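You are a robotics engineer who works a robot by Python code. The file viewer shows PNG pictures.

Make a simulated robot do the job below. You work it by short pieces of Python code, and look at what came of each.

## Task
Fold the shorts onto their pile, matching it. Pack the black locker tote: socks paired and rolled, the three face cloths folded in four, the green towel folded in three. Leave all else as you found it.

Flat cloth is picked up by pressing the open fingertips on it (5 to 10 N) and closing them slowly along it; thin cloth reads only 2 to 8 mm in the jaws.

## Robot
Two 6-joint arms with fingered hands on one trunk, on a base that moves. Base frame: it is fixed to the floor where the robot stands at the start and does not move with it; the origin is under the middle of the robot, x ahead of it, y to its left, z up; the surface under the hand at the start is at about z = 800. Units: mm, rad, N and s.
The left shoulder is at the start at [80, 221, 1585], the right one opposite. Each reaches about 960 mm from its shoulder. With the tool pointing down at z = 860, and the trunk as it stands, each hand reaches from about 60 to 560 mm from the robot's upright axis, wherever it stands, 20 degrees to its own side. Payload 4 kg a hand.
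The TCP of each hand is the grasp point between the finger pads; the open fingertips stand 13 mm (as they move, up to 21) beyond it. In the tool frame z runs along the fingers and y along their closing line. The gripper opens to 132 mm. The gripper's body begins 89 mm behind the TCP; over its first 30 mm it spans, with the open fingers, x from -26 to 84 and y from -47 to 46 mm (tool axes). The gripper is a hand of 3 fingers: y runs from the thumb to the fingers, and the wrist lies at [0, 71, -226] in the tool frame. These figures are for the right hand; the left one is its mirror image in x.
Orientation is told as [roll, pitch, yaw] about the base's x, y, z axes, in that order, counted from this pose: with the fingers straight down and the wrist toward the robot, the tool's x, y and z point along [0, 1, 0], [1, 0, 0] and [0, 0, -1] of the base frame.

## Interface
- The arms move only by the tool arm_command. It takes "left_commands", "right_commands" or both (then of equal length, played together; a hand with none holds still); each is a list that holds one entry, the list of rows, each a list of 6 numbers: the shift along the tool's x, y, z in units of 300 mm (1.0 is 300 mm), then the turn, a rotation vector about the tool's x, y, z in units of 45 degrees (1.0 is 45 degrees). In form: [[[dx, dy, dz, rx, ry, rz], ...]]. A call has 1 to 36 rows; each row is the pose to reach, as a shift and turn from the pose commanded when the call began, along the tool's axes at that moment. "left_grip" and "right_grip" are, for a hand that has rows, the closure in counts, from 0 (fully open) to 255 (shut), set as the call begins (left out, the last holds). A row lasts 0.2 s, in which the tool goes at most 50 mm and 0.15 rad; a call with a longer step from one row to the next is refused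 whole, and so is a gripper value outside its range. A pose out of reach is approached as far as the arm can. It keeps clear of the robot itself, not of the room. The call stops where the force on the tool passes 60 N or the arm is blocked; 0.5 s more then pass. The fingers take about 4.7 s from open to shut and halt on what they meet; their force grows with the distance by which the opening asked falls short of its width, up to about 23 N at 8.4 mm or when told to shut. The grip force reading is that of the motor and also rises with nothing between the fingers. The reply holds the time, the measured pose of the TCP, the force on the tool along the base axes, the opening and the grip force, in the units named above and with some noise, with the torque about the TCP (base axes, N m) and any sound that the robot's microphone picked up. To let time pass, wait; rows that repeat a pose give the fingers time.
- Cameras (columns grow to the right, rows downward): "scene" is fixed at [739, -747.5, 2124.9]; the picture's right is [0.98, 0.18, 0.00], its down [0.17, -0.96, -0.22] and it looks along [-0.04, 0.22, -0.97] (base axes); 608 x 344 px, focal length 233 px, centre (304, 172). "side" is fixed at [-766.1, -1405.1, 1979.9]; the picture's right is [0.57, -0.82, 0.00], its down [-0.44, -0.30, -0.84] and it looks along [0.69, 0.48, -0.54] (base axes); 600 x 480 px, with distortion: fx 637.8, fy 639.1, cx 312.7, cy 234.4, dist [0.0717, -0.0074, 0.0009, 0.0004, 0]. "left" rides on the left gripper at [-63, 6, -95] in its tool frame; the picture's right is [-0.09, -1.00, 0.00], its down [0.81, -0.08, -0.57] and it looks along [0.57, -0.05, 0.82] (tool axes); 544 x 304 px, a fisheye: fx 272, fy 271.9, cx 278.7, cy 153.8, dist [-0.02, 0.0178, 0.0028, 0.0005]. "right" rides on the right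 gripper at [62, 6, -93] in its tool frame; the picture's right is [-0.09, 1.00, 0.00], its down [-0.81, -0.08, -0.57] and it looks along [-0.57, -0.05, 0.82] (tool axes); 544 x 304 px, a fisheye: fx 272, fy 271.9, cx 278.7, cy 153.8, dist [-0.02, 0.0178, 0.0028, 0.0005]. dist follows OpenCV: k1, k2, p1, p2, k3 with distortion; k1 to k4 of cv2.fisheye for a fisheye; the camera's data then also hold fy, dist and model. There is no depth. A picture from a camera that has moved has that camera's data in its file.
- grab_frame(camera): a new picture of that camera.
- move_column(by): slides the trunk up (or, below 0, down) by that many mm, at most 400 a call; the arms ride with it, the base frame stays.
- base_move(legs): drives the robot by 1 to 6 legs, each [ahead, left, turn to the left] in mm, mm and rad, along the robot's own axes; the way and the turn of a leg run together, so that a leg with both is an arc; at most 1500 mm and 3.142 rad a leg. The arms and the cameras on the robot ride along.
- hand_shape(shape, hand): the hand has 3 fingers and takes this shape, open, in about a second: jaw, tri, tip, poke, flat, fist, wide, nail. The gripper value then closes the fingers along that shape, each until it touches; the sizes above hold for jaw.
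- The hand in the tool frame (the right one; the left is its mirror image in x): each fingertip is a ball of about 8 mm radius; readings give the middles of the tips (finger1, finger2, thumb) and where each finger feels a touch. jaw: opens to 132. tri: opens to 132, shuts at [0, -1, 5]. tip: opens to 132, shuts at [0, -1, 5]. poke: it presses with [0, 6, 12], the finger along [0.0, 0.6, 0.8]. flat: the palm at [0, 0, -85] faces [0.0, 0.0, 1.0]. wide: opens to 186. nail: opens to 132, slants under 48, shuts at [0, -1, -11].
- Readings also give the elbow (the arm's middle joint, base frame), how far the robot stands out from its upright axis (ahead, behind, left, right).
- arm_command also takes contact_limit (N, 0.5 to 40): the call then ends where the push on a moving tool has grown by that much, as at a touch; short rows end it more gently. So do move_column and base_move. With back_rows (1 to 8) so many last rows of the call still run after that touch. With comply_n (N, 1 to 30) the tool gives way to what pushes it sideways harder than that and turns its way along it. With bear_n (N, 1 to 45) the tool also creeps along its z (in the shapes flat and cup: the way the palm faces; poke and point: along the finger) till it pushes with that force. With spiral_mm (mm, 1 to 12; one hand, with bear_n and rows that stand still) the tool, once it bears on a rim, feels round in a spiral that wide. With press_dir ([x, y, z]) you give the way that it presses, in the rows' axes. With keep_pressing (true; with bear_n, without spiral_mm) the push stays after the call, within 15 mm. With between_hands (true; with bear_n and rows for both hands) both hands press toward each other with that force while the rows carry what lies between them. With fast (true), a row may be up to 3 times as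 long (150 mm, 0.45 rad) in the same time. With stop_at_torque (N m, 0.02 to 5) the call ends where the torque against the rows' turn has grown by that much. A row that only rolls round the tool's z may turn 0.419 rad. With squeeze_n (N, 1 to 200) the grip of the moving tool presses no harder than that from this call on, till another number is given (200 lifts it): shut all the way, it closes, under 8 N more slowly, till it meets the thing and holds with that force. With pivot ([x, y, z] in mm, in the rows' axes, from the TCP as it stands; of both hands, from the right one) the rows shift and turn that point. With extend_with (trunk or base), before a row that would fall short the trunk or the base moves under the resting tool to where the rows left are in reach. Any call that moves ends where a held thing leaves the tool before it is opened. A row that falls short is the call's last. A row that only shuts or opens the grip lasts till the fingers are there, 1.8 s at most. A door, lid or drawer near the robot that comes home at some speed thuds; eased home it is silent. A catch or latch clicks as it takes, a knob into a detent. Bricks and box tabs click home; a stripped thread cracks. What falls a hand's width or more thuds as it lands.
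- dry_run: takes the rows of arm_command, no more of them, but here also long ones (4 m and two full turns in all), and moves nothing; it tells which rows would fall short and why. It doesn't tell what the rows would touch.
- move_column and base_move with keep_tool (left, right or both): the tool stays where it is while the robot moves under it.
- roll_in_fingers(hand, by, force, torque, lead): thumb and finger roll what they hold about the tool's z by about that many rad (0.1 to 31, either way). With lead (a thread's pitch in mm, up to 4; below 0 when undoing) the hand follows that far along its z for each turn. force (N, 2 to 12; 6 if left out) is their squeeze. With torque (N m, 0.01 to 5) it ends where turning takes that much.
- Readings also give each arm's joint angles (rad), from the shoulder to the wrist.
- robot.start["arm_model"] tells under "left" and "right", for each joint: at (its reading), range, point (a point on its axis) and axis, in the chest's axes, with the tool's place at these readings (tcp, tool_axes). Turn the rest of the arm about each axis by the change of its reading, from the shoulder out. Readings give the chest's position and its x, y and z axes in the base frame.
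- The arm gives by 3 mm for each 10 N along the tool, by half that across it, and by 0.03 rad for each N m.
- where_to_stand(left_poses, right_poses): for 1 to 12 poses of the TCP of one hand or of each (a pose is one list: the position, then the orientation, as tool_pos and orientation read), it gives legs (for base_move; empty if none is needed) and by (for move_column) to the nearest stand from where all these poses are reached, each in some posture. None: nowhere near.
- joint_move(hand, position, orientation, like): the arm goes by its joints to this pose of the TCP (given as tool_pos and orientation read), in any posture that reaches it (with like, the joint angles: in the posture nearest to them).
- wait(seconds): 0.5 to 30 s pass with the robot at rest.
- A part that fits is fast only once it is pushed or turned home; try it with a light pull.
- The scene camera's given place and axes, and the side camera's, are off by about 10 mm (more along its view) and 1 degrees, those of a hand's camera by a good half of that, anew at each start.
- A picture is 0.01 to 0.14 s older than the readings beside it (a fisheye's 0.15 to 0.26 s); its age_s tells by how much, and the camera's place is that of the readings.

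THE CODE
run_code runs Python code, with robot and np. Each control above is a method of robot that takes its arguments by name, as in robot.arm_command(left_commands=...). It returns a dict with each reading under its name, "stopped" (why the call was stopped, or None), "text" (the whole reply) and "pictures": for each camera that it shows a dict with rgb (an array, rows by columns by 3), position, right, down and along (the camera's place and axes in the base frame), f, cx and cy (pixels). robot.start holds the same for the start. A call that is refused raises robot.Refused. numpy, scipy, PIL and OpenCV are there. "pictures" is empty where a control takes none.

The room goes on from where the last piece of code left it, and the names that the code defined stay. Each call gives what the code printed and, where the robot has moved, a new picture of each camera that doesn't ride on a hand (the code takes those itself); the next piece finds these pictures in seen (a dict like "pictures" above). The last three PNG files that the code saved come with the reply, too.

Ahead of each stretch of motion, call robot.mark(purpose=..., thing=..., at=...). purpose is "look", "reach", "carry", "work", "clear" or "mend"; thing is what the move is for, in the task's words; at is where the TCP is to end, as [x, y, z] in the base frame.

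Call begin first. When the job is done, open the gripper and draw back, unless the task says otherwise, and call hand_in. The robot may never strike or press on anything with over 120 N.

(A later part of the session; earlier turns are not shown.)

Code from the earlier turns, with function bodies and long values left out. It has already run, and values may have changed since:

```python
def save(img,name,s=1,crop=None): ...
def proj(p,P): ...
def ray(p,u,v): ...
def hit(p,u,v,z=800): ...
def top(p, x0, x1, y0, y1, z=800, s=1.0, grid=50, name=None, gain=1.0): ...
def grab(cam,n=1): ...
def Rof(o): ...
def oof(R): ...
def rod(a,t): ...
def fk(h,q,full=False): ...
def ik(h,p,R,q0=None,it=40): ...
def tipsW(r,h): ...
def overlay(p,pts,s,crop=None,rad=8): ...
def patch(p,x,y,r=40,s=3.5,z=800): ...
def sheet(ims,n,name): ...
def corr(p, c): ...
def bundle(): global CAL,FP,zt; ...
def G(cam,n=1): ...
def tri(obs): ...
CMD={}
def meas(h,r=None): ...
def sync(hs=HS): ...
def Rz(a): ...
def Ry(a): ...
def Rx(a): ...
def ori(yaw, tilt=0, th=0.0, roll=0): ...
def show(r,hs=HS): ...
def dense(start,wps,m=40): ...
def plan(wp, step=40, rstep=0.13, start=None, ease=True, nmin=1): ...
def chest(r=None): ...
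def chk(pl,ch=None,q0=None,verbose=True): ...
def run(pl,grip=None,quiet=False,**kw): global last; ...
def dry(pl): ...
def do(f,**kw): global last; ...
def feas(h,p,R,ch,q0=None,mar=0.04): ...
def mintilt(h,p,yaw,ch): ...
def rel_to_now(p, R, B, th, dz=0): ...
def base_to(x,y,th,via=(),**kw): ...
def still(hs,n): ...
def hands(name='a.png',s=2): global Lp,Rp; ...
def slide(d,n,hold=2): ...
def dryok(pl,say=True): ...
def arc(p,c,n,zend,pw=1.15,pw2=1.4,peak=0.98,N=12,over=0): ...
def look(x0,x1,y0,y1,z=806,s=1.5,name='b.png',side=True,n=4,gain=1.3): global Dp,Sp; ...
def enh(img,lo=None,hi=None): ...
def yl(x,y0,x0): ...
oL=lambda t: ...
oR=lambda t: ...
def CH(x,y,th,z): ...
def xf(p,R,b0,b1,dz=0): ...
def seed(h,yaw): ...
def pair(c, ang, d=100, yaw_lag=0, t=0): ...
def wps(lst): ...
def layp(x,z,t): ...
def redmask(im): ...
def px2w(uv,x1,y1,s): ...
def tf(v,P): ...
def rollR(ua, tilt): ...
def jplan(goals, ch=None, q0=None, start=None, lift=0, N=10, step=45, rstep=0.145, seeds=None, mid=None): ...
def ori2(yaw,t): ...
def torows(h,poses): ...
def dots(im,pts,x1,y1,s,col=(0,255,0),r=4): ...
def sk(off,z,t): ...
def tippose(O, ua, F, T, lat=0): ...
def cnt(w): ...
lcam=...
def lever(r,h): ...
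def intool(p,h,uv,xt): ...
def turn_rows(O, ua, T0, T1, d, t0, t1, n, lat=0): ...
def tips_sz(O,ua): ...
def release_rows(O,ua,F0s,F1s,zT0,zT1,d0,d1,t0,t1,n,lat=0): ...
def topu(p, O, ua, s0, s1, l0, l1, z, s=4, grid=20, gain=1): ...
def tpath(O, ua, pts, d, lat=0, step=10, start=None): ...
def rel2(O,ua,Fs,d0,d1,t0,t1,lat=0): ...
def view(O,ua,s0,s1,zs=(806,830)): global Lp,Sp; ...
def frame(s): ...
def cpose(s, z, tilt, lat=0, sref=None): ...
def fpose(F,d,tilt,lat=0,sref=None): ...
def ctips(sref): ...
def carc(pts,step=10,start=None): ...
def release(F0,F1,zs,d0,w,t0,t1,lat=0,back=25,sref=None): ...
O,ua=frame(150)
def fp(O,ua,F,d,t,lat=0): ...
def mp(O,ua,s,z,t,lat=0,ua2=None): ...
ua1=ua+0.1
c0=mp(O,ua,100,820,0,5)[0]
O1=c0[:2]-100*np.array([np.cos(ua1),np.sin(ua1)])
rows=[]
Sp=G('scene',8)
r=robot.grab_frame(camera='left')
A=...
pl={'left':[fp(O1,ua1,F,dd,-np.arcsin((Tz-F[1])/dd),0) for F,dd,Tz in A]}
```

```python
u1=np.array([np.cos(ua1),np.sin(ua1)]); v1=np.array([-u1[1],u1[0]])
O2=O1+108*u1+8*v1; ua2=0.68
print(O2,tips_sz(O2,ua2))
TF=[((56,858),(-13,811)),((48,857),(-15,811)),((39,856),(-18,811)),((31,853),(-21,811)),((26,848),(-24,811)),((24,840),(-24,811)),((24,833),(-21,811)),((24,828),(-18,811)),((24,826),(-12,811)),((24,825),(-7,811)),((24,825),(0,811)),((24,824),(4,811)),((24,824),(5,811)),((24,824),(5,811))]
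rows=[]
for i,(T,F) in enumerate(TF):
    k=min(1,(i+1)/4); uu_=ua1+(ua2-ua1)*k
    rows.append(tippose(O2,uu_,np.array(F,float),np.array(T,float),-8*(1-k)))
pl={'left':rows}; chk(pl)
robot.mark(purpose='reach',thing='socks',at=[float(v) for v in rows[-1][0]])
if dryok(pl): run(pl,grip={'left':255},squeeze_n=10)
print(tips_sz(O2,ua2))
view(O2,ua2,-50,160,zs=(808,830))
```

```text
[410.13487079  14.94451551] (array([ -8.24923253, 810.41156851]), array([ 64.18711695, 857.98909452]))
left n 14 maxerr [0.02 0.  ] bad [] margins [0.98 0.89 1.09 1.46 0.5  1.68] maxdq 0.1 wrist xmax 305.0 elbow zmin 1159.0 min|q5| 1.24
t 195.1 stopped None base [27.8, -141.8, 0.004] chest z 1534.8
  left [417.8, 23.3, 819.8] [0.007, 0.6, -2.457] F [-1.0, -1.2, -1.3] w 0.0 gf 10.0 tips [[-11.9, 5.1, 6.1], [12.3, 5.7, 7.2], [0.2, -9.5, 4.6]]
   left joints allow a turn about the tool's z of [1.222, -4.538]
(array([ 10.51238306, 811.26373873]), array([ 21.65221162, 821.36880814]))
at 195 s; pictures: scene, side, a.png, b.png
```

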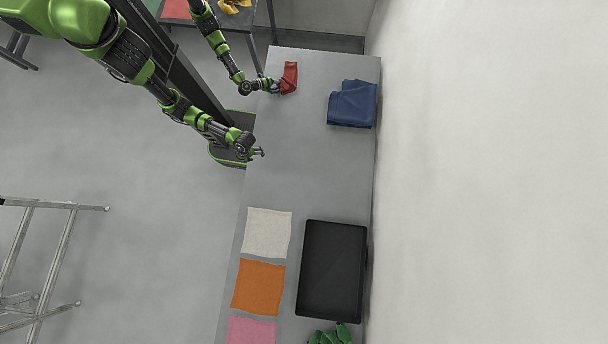

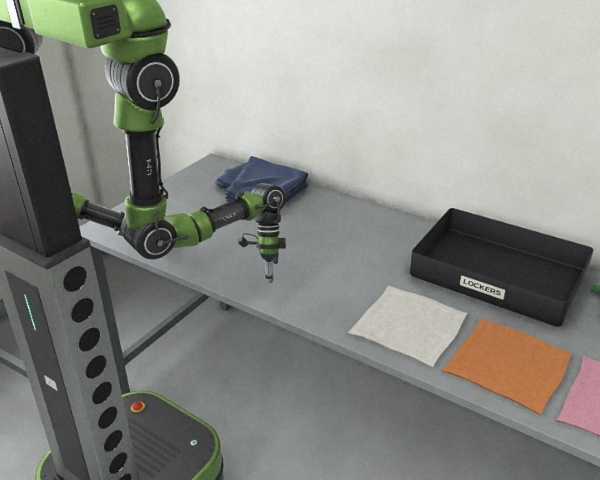

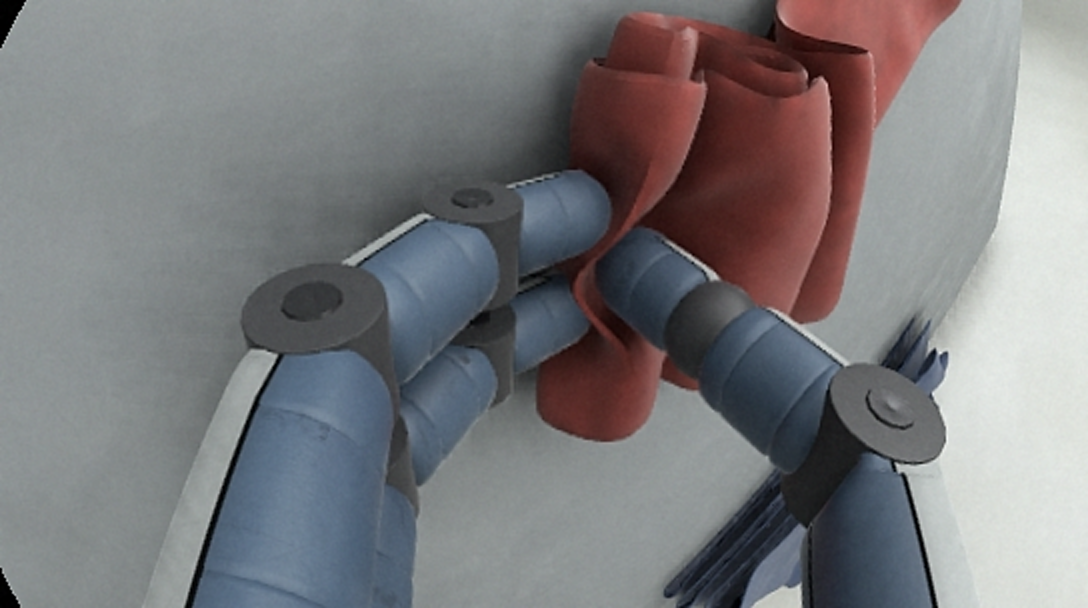

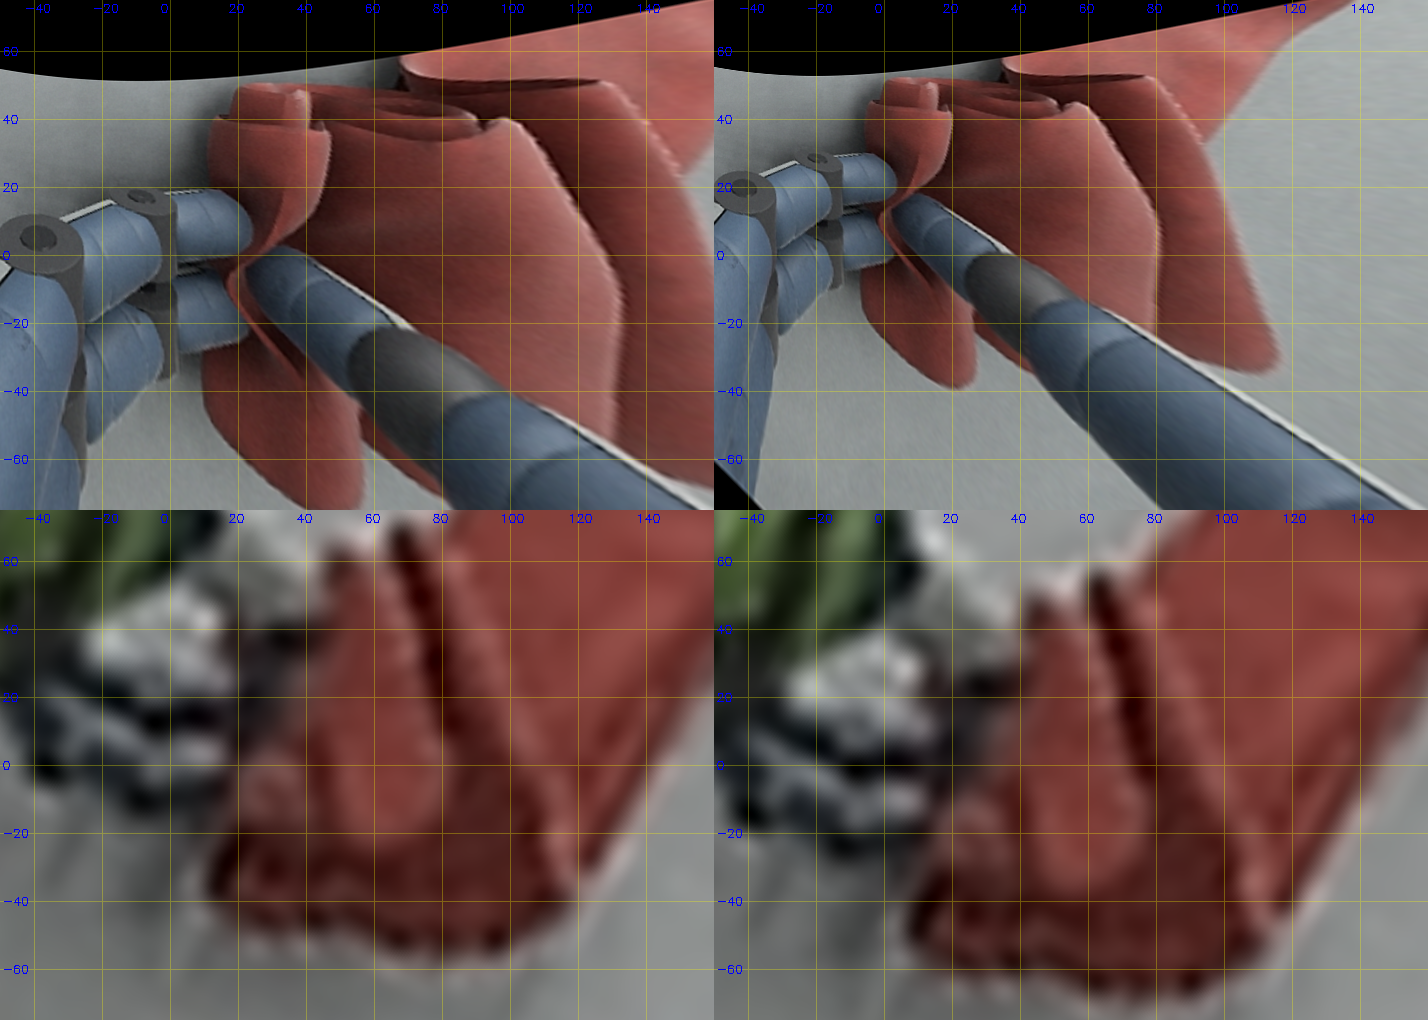

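```python
def wp_(x,y,z,t,yaw):
    R=rollR(yaw,t); return np.array([x,y,z],float)-R[:,2]*6,R
pts=[(425,31,848,-0.45,0.72),(440,48,878,-0.2,0.85),(462,80,890,0.15,1.1),(469,114,877,0.48,1.35),(471,136,853,0.7,1.48),(471,146,829,0.78,1.5)]
pl=plan({'left':[wp_(*p) for p in pts]},step=16,rstep=0.135); chk(pl)
robot.mark(purpose='work',thing='socks',at=[float(v) for v in pl['left'][-1][0]])
if dryok(pl): run(pl)
ua3=1.5; O3=np.array([471,146.])-100*np.array([np.cos(ua3),np.sin(ua3)])
print(tips_sz(O3,ua3))
view(O3,ua3,-10,200,zs=(808,830))
```

```text
left n 16 maxerr [0.03 0.  ] bad [] margins [1.09 0.87 0.83 1.53 0.55 0.89] maxdq 0.13 wrist xmax 480.0 elbow zmin 1158.0 min|q5| 1.28
t 198.9 stopped None base [27.8, -141.8, 0.004] chest z 1534.8
  left [469.8, 151.7, 831.4] [0.003, -0.782, -1.642] F [-1.9, 1.2, 2.0] w 0.0 gf 10.4 tips [[-11.9, 5.1, 6.1], [12.3, 5.7, 7.2], [0.1, -7.2, 4.3]]
   left joints allow a turn about the tool's z of [0.698, -1.222]
(array([ 97.08360786, 830.4876141 ]), array([107.67924638, 823.27551384]))
at 199 s; pictures: scene, side, a.png, b.png
```

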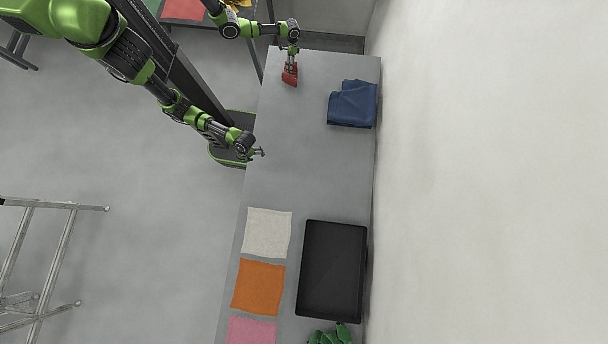

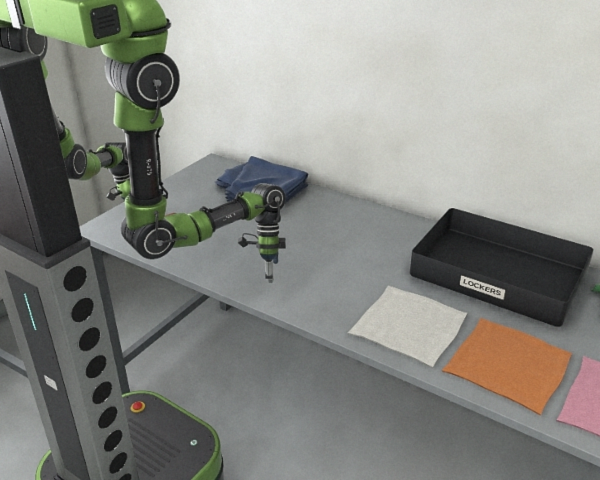

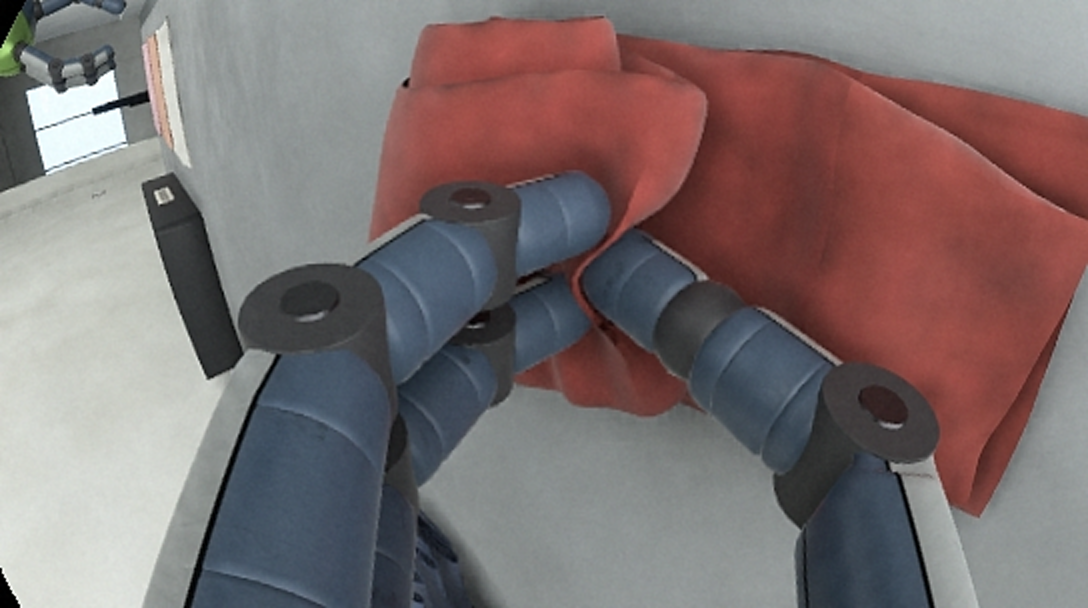

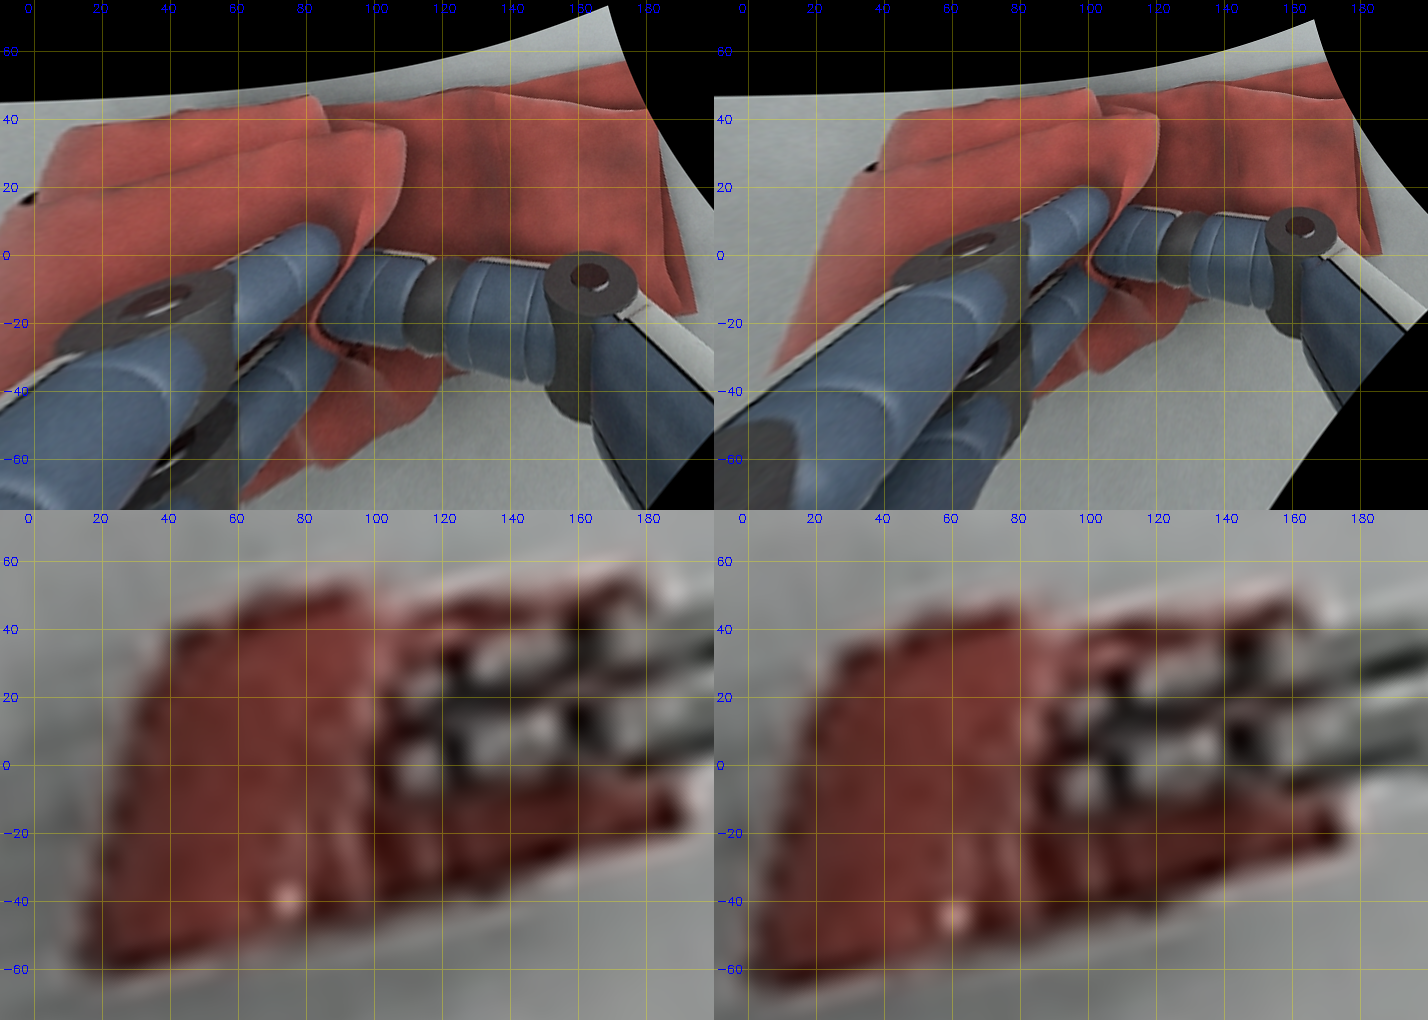

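```python
p0,R0=CMD['left']; u3=np.array([np.cos(ua3),np.sin(ua3),0])
rows=[(p0,R0)]*3+[(p0+[0,0,1.5],rollR(ua3,0.74)),(p0+[0,0,4]+u3*1,rollR(ua3,0.66))]
w=[(p0+[0,0,22]+u3*10,rollR(ua3,0.45)),(p0+[0,0,48]-u3*10,rollR(ua3,0.1)),fp(O3,ua3,(12,858),66,-0.35,-6)]
rows+=plan({'left':w},step=18,rstep=0.135,start={'left':rows[-1]},ease=False)['left']
pl={'left':rows}; chk(pl)
robot.mark(purpose='reach',thing='socks',at=[float(v) for v in fp(O3,ua3,(25,811),24,-0.55,-6)[0]])
if dryok(pl): run(pl,grip={'left':cnt(49)})
print(tips_sz(O3,ua3))
view(O3,ua3,-10,200,zs=(808,830))
```

```text
left n 13 maxerr [0.03 0.  ] bad [] margins [1.42 1.1  0.97 1.87 0.28 0.89] maxdq 0.13 wrist xmax 479.0 elbow zmin 1158.0 min|q5| 1.35
t 203.1 stopped None base [27.8, -141.8, 0.004] chest z 1534.8
  left [471.1, 88.9, 871.9] [0.007, 0.354, -1.634] F [-0.7, 0.0, -1.1] w 49.6 gf 0.1 tips [[-12.3, 32.7, 5.3], [12.3, 33.3, 5.5], [-0.1, -33.3, 4.4]]
   left joints allow a turn about the tool's z of [1.571, -0.524]
(array([ 13.96932398, 855.39542461]), array([ 75.80930401, 879.31580239]))
at 203 s; pictures: scene, side, a.png, b.png
```

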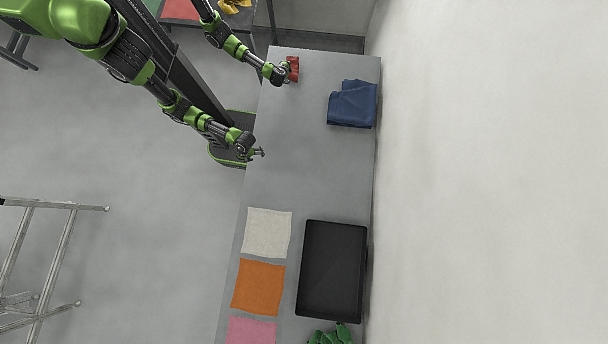

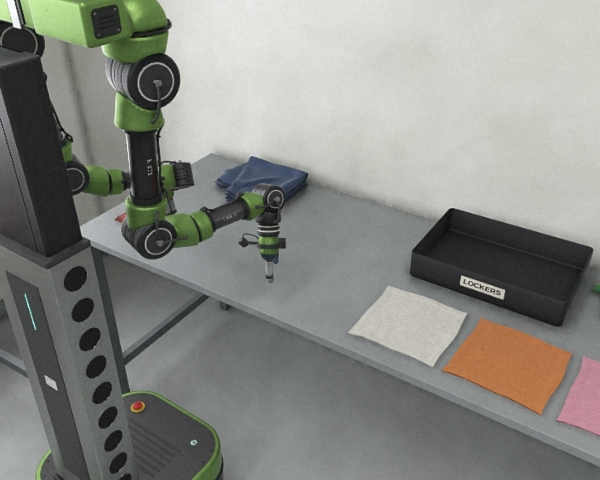

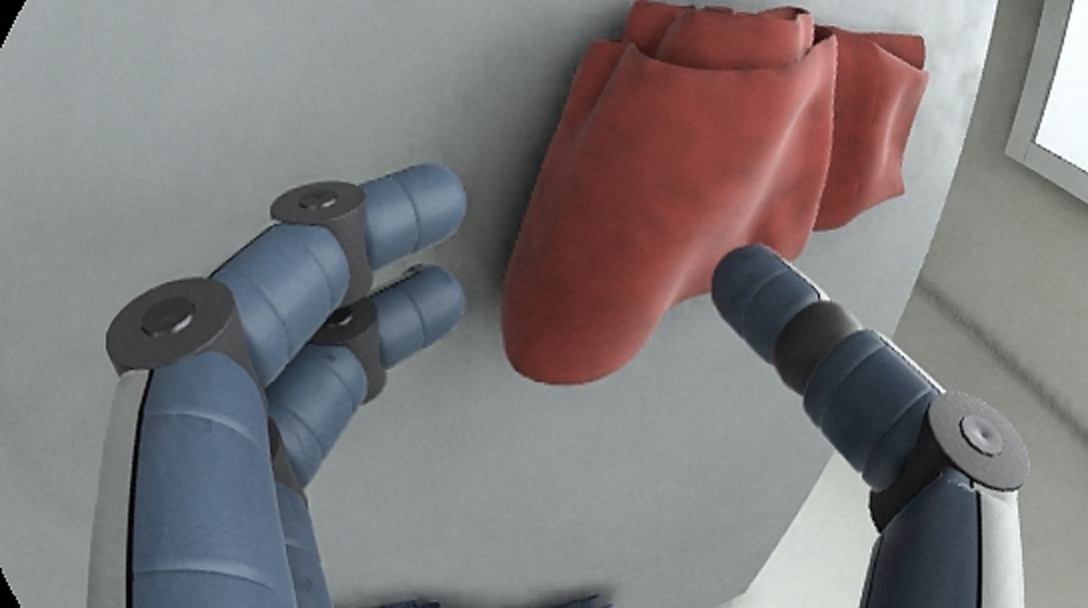

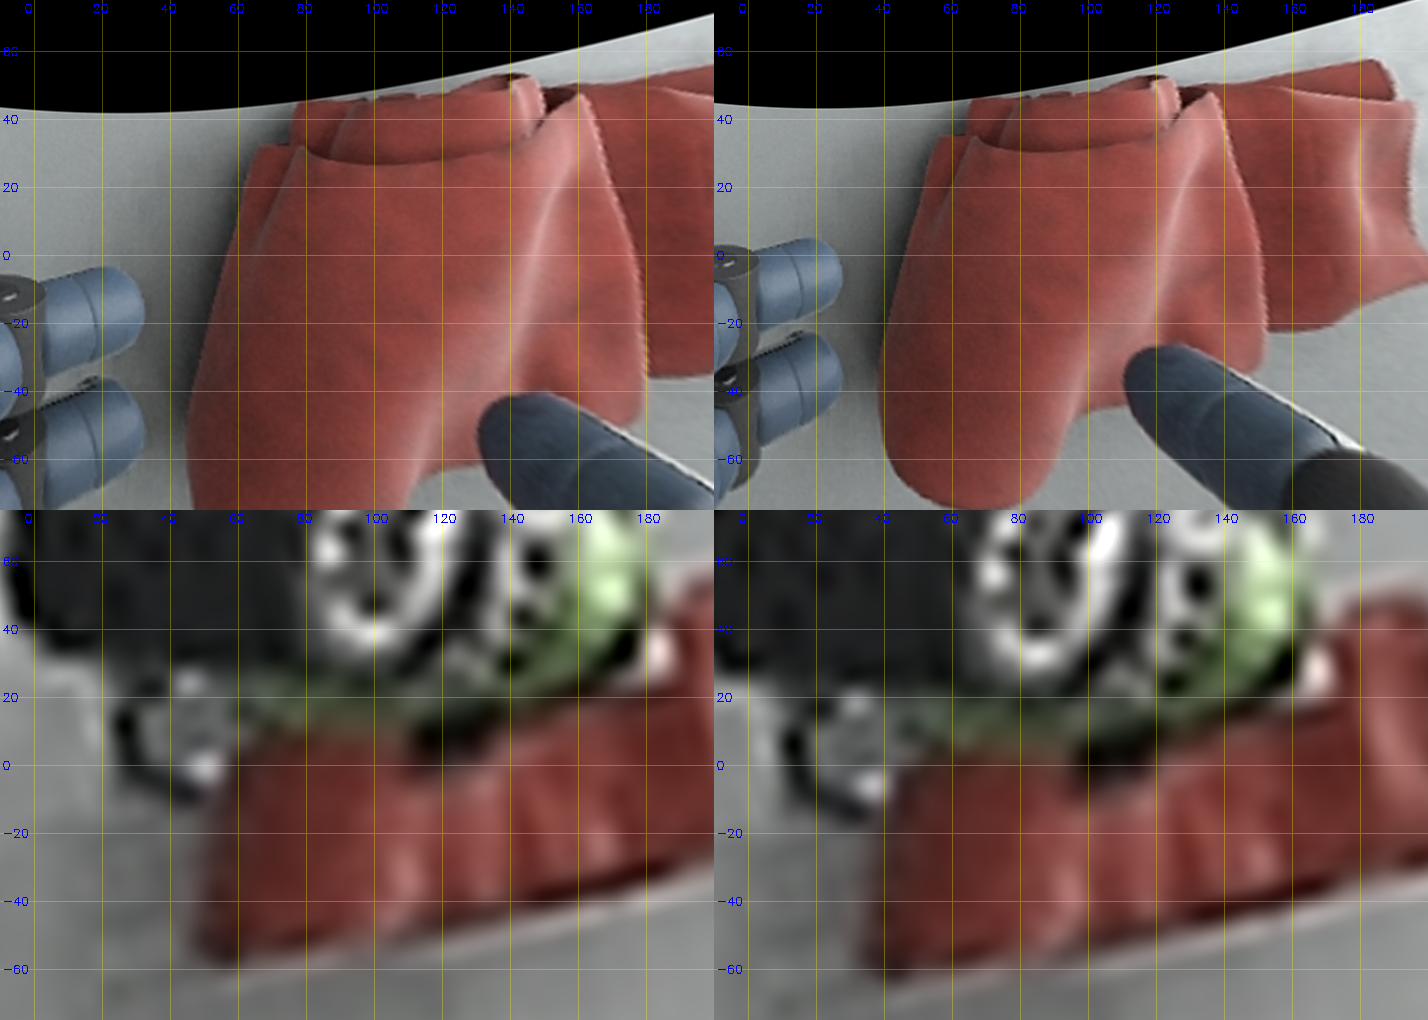

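```python
u3v=np.array([np.cos(ua3),np.sin(ua3)]); v3v=np.array([-u3v[1],u3v[0]])
O4=O3+52*u3v-4*v3v; ua4=1.34
p1=plan({'left':[tippose(O4,ua4,np.array([-26,825.]),np.array([30,860.])),tippose(O4,ua4,np.array([-24,812.]),np.array([31,849.]))]},step=16,rstep=0.12)
TF=[((31,843),(-22,811)),((31,836),(-19,811)),((31,830),(-15,811)),((31,827),(-10,811)),((30,826),(-6,811)),((29,826),(0,811)),((29,825),(6,811)),((28,824),(10,811)),((28,824),(11,811)),((28,824),(11,811))]
p2={'left':[tippose(O4,ua4,np.array(F,float),np.array(T,float)) for T,F in TF]}
chk({'left':p1['left']+p2['left']})
if dryok({'left':p1['left']+p2['left']}):
    run(p1,quiet=True); run(p2,grip={'left':255},squeeze_n=10)
print(tips_sz(O4,ua4))
view(O4,ua4,-40,170,zs=(808,830))
```

```text
left n 14 maxerr [0.01 0.  ] bad [] margins [1.41 1.17 0.86 1.59 0.31 1.77] maxdq 0.1 wrist xmax 456.0 elbow zmin 1161.0 min|q5| 1.49
t 207.1 stopped None base [27.8, -141.8, 0.004] chest z 1534.8
  left [473.4, 115.0, 819.6] [0.002, 0.649, -1.799] F [-0.3, -1.7, -0.9] w 0.0 gf 10.2 tips [[-12.0, 7.0, 6.4], [11.7, 4.2, 5.8], [0.2, -15.2, 5.1]]
   left joints allow a turn about the tool's z of [1.745, -4.363]
(array([ 16.34576503, 811.35538622]), array([ 32.31292434, 824.7239433 ]))
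at 207 s; pictures: scene, side, a.png, b.png
```

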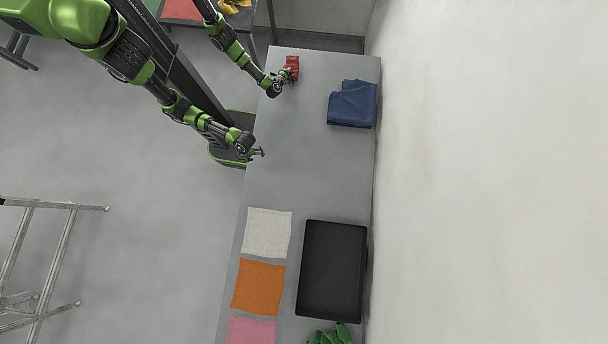

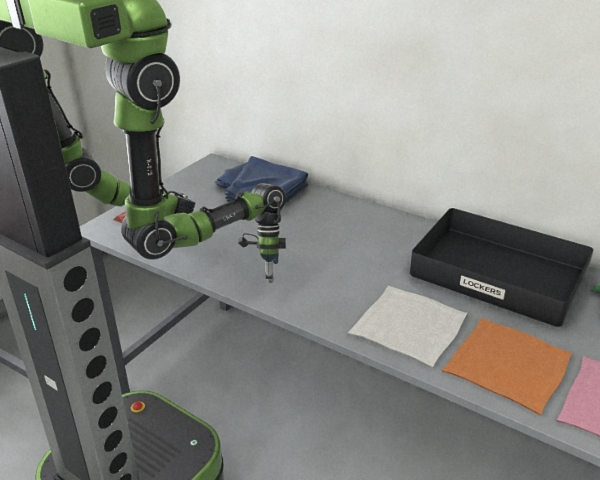

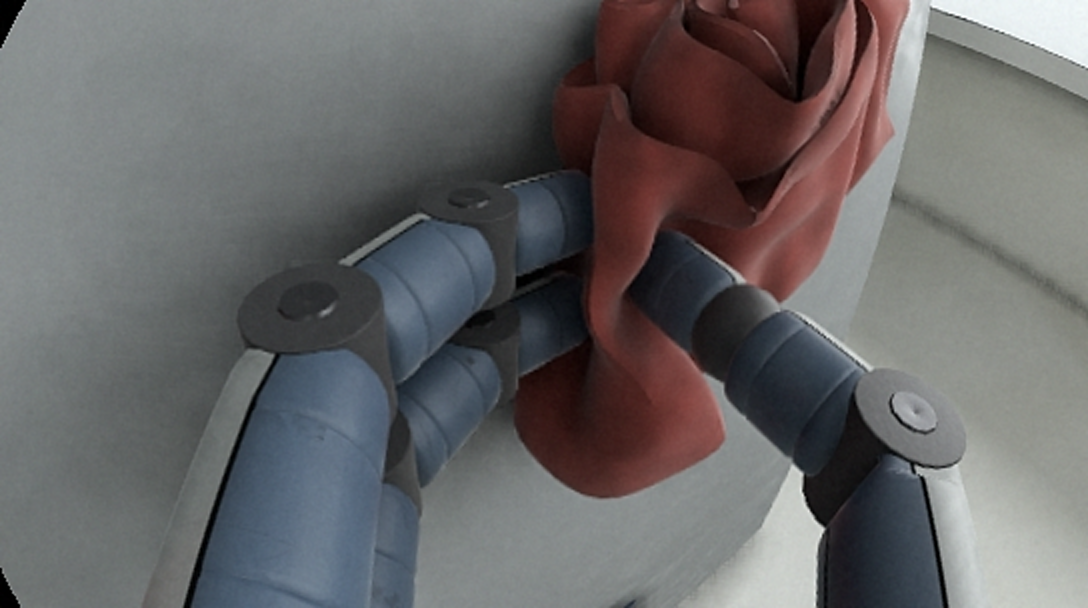

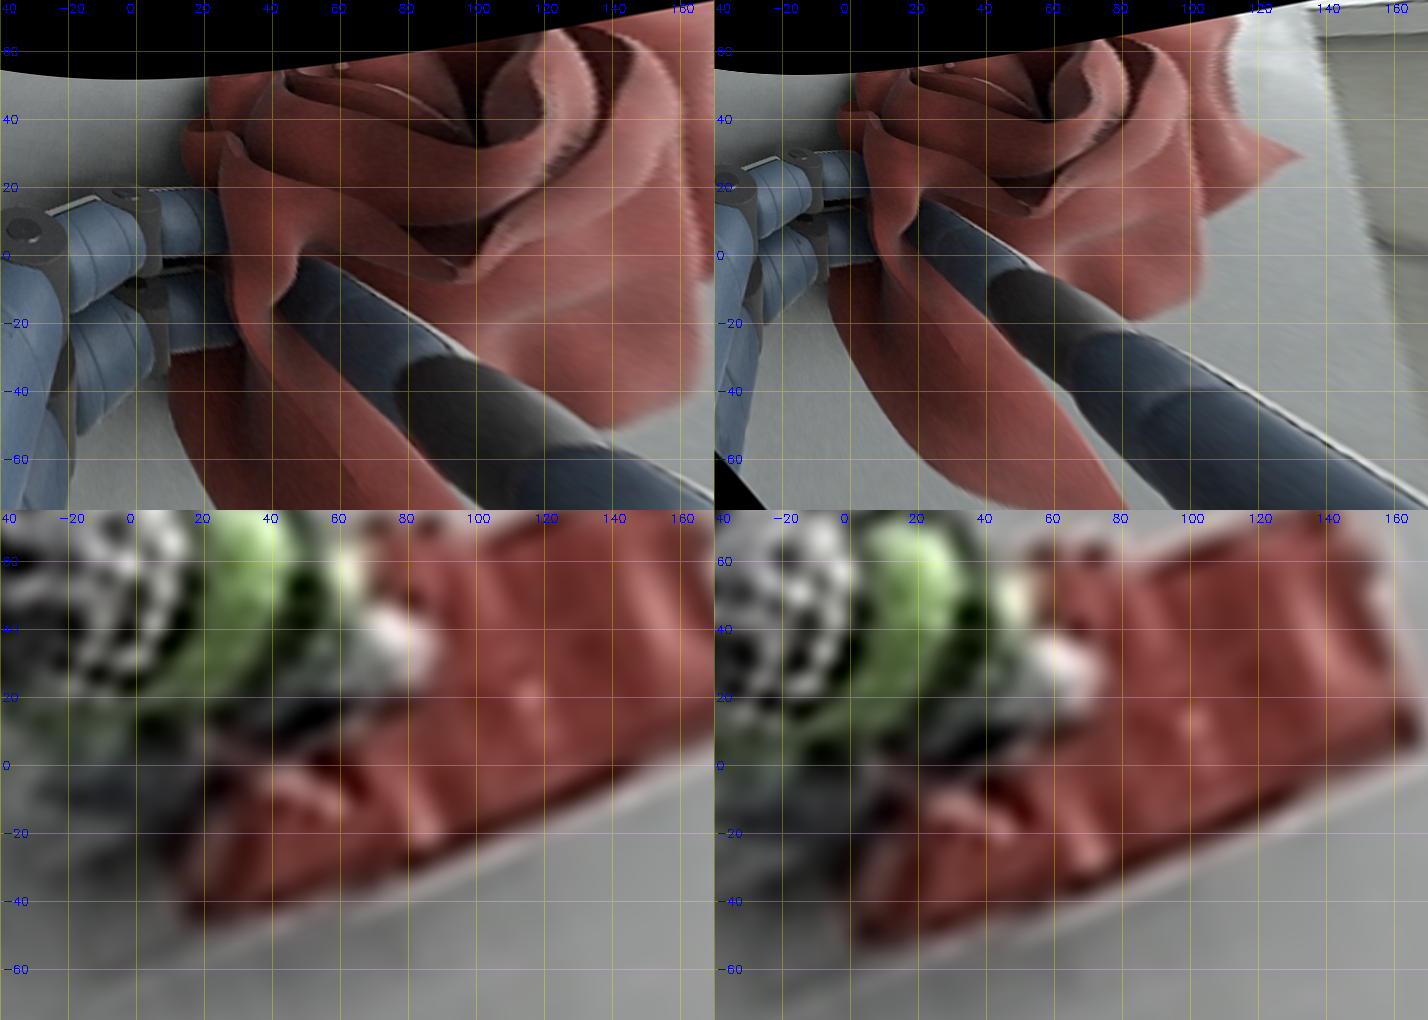

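```python
pts=[(474,128,846,-0.48,1.36),(474,152,870,-0.22,1.42),(473,192,880,0.12,1.5),(470,230,867,0.42,1.58),(467,251,848,0.6,1.62),(465,259,830,0.68,1.63)]
pl=plan({'left':[wp_(*p) for p in pts]},step=15,rstep=0.13); chk(pl)
robot.mark(purpose='work',thing='socks',at=[float(v) for v in pl['left'][-1][0]])
if dryok(pl): run(pl)
ua5=1.63; O5=np.array([465,259.])-100*np.array([np.cos(ua5),np.sin(ua5)])
print(tips_sz(O5,ua5))
view(O5,ua5,-30,180,zs=(808,835))
```

```text
left n 15 maxerr [0.03 0.  ] bad [] margins [1.21 1.09 0.96 1.61 0.39 0.84] maxdq 0.17 wrist xmax 471.0 elbow zmin 1159.0 min|q5| 1.3
t 210.8 stopped None base [27.8, -141.8, 0.004] chest z 1534.9
  left [462.9, 265.0, 833.7] [0.003, -0.684, -1.511] F [-1.6, 0.5, 3.9] w 0.0 gf 10.3 tips [[-12.5, 7.6, 5.5], [11.7, 4.7, 7.4], [-0.1, -13.1, 5.5]]
   left joints allow a turn about the tool's z of [0.698, -1.047]
(array([ 97.27046939, 832.58618574]), array([112.79125029, 821.15913692]))
at 211 s; pictures: scene, side, a.png, b.png
```

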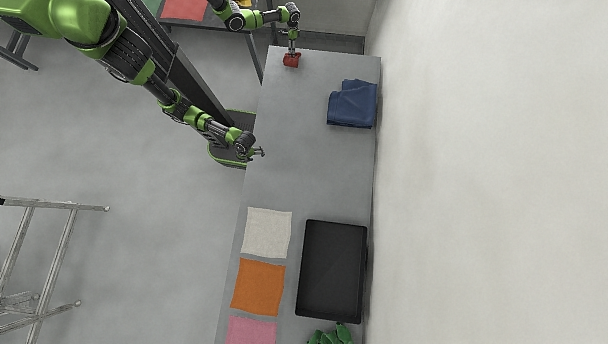

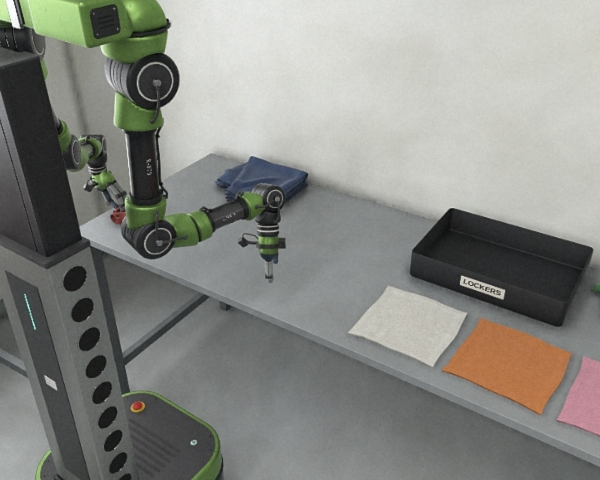

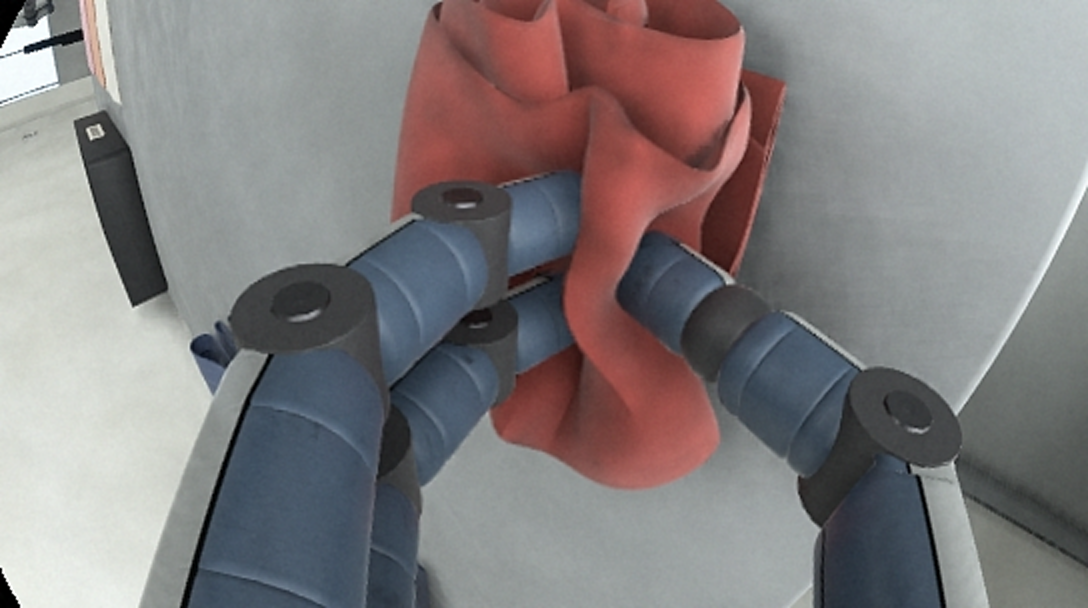

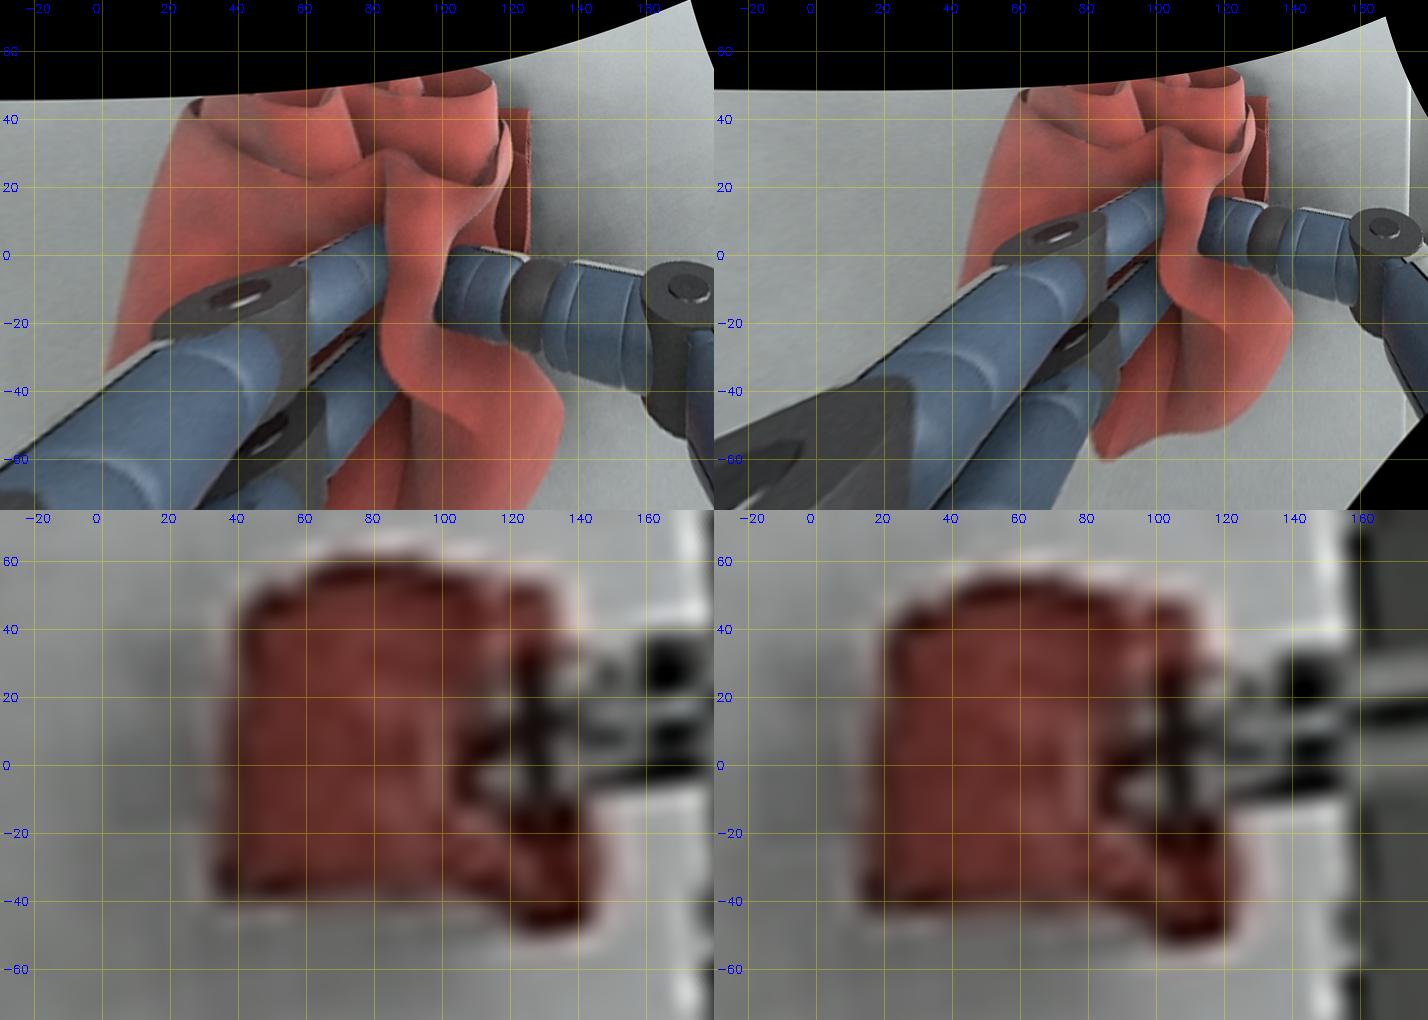

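```python
p0,R0=CMD['left']
pl={'left':[(p0+[0,0,1.3*i],rollR(ua5,0.68-0.012*i)) for i in range(1,7)]}
robot.mark(purpose='reach',thing='socks',at=[float(v) for v in tippose(O5,ua5,np.array([14,812.]),np.array([141,812.]),3)[0]])
run(pl,grip={'left':cnt(16)},squeeze_n=200)
print(tips_sz(O5,ua5))
lcam('a.png',2)
```

```text
t 213.0 stopped None base [27.8, -141.8, 0.004] chest z 1534.8
  left [462.9, 264.3, 839.9] [0.0, -0.614, -1.51] F [-1.3, 0.7, 0.4] w 13.4 gf 2.9 tips [[-12.2, 11.8, 4.0], [12.8, 11.2, 4.5], [0.2, -11.9, 2.0]]
   left joints allow a turn about the tool's z of [0.698, -1.396]
(array([ 93.56733601, 843.05188931]), array([113.98945906, 831.40921663]))
at 213 s; pictures: scene, side, a.png
```

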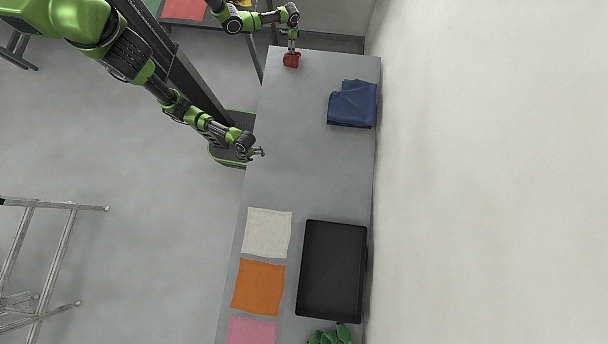

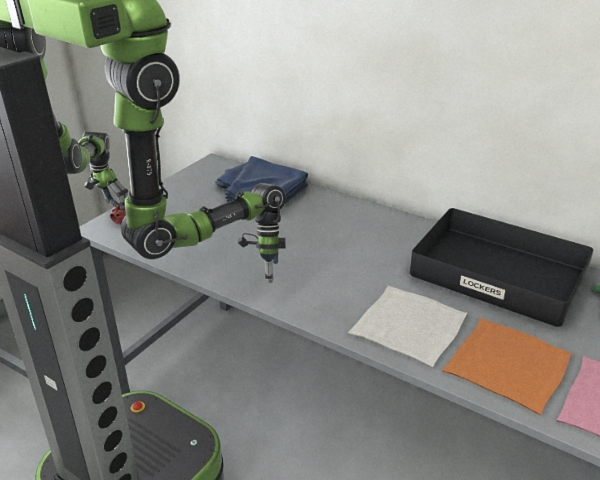

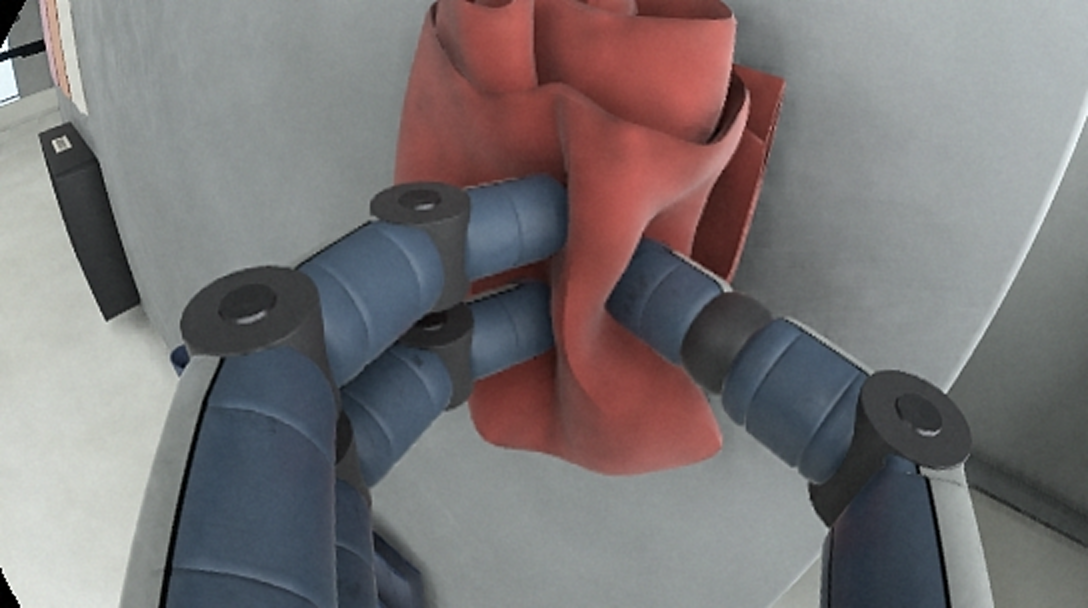

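```python
rows=[]
Ts=[(118,829),(123,827),(128,825),(133,823),(137,822),(140,821),(142,820)]
Fz=[846,848,850,852,854.5,856,857]
for i in range(1,21):
    dd=min(130,25+5.6*i)
    if i<=7: T=np.array(Ts[i-1],float); fz=Fz[i-1]
    else:
        T=np.array([143,np.interp(i,[7,16,20],[820,818,816])]); fz=np.interp(i,[7,16,17,18,19,20],[857,856,852,844,832,822])
    F=np.array([T[0]-np.sqrt(dd**2-(fz-T[1])**2),fz]); rows.append(tippose(O5,ua5,F,T,min(4,i*.4)))
pl={'left':rows}; chk(pl)
if dryok(pl): run(pl,grip={'left':cnt(113)})
print(tips_sz(O5,ua5))
view(O5,ua5,-30,180,zs=(808,830))
Dp=G('side',6); uv=proj(Dp,np.array([[465,235,830.]]))[0]
save(Dp['rgb'],'c.png',8,crop=(int(uv[0])-45,int(uv[1])-40,int(uv[0])+45,int(uv[1])+25))
```

```text
left n 20 maxerr [0.01 0.  ] bad [] margins [1.19 1.17 1.07 2.19 0.69 0.82] maxdq 0.11 wrist xmax 466.0 elbow zmin 1161.0 min|q5| 1.28
t 217.6 stopped None base [27.8, -141.8, 0.004] chest z 1534.8
  left [460.8, 238.8, 821.8] [0.003, -0.047, -1.511] F [-0.9, 0.6, 0.0] w 112.9 gf 0.0 tips [[-12.0, 64.4, 4.5], [12.2, 64.4, 6.5], [0.3, -66.0, 4.7]]
   left joints allow a turn about the tool's z of [1.047, -4.887]
(array([ 15.49670862, 819.33208378]), array([145.79041674, 814.00525225]))
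at 218 s; pictures: scene, side, a.png, b.png, c.png
```

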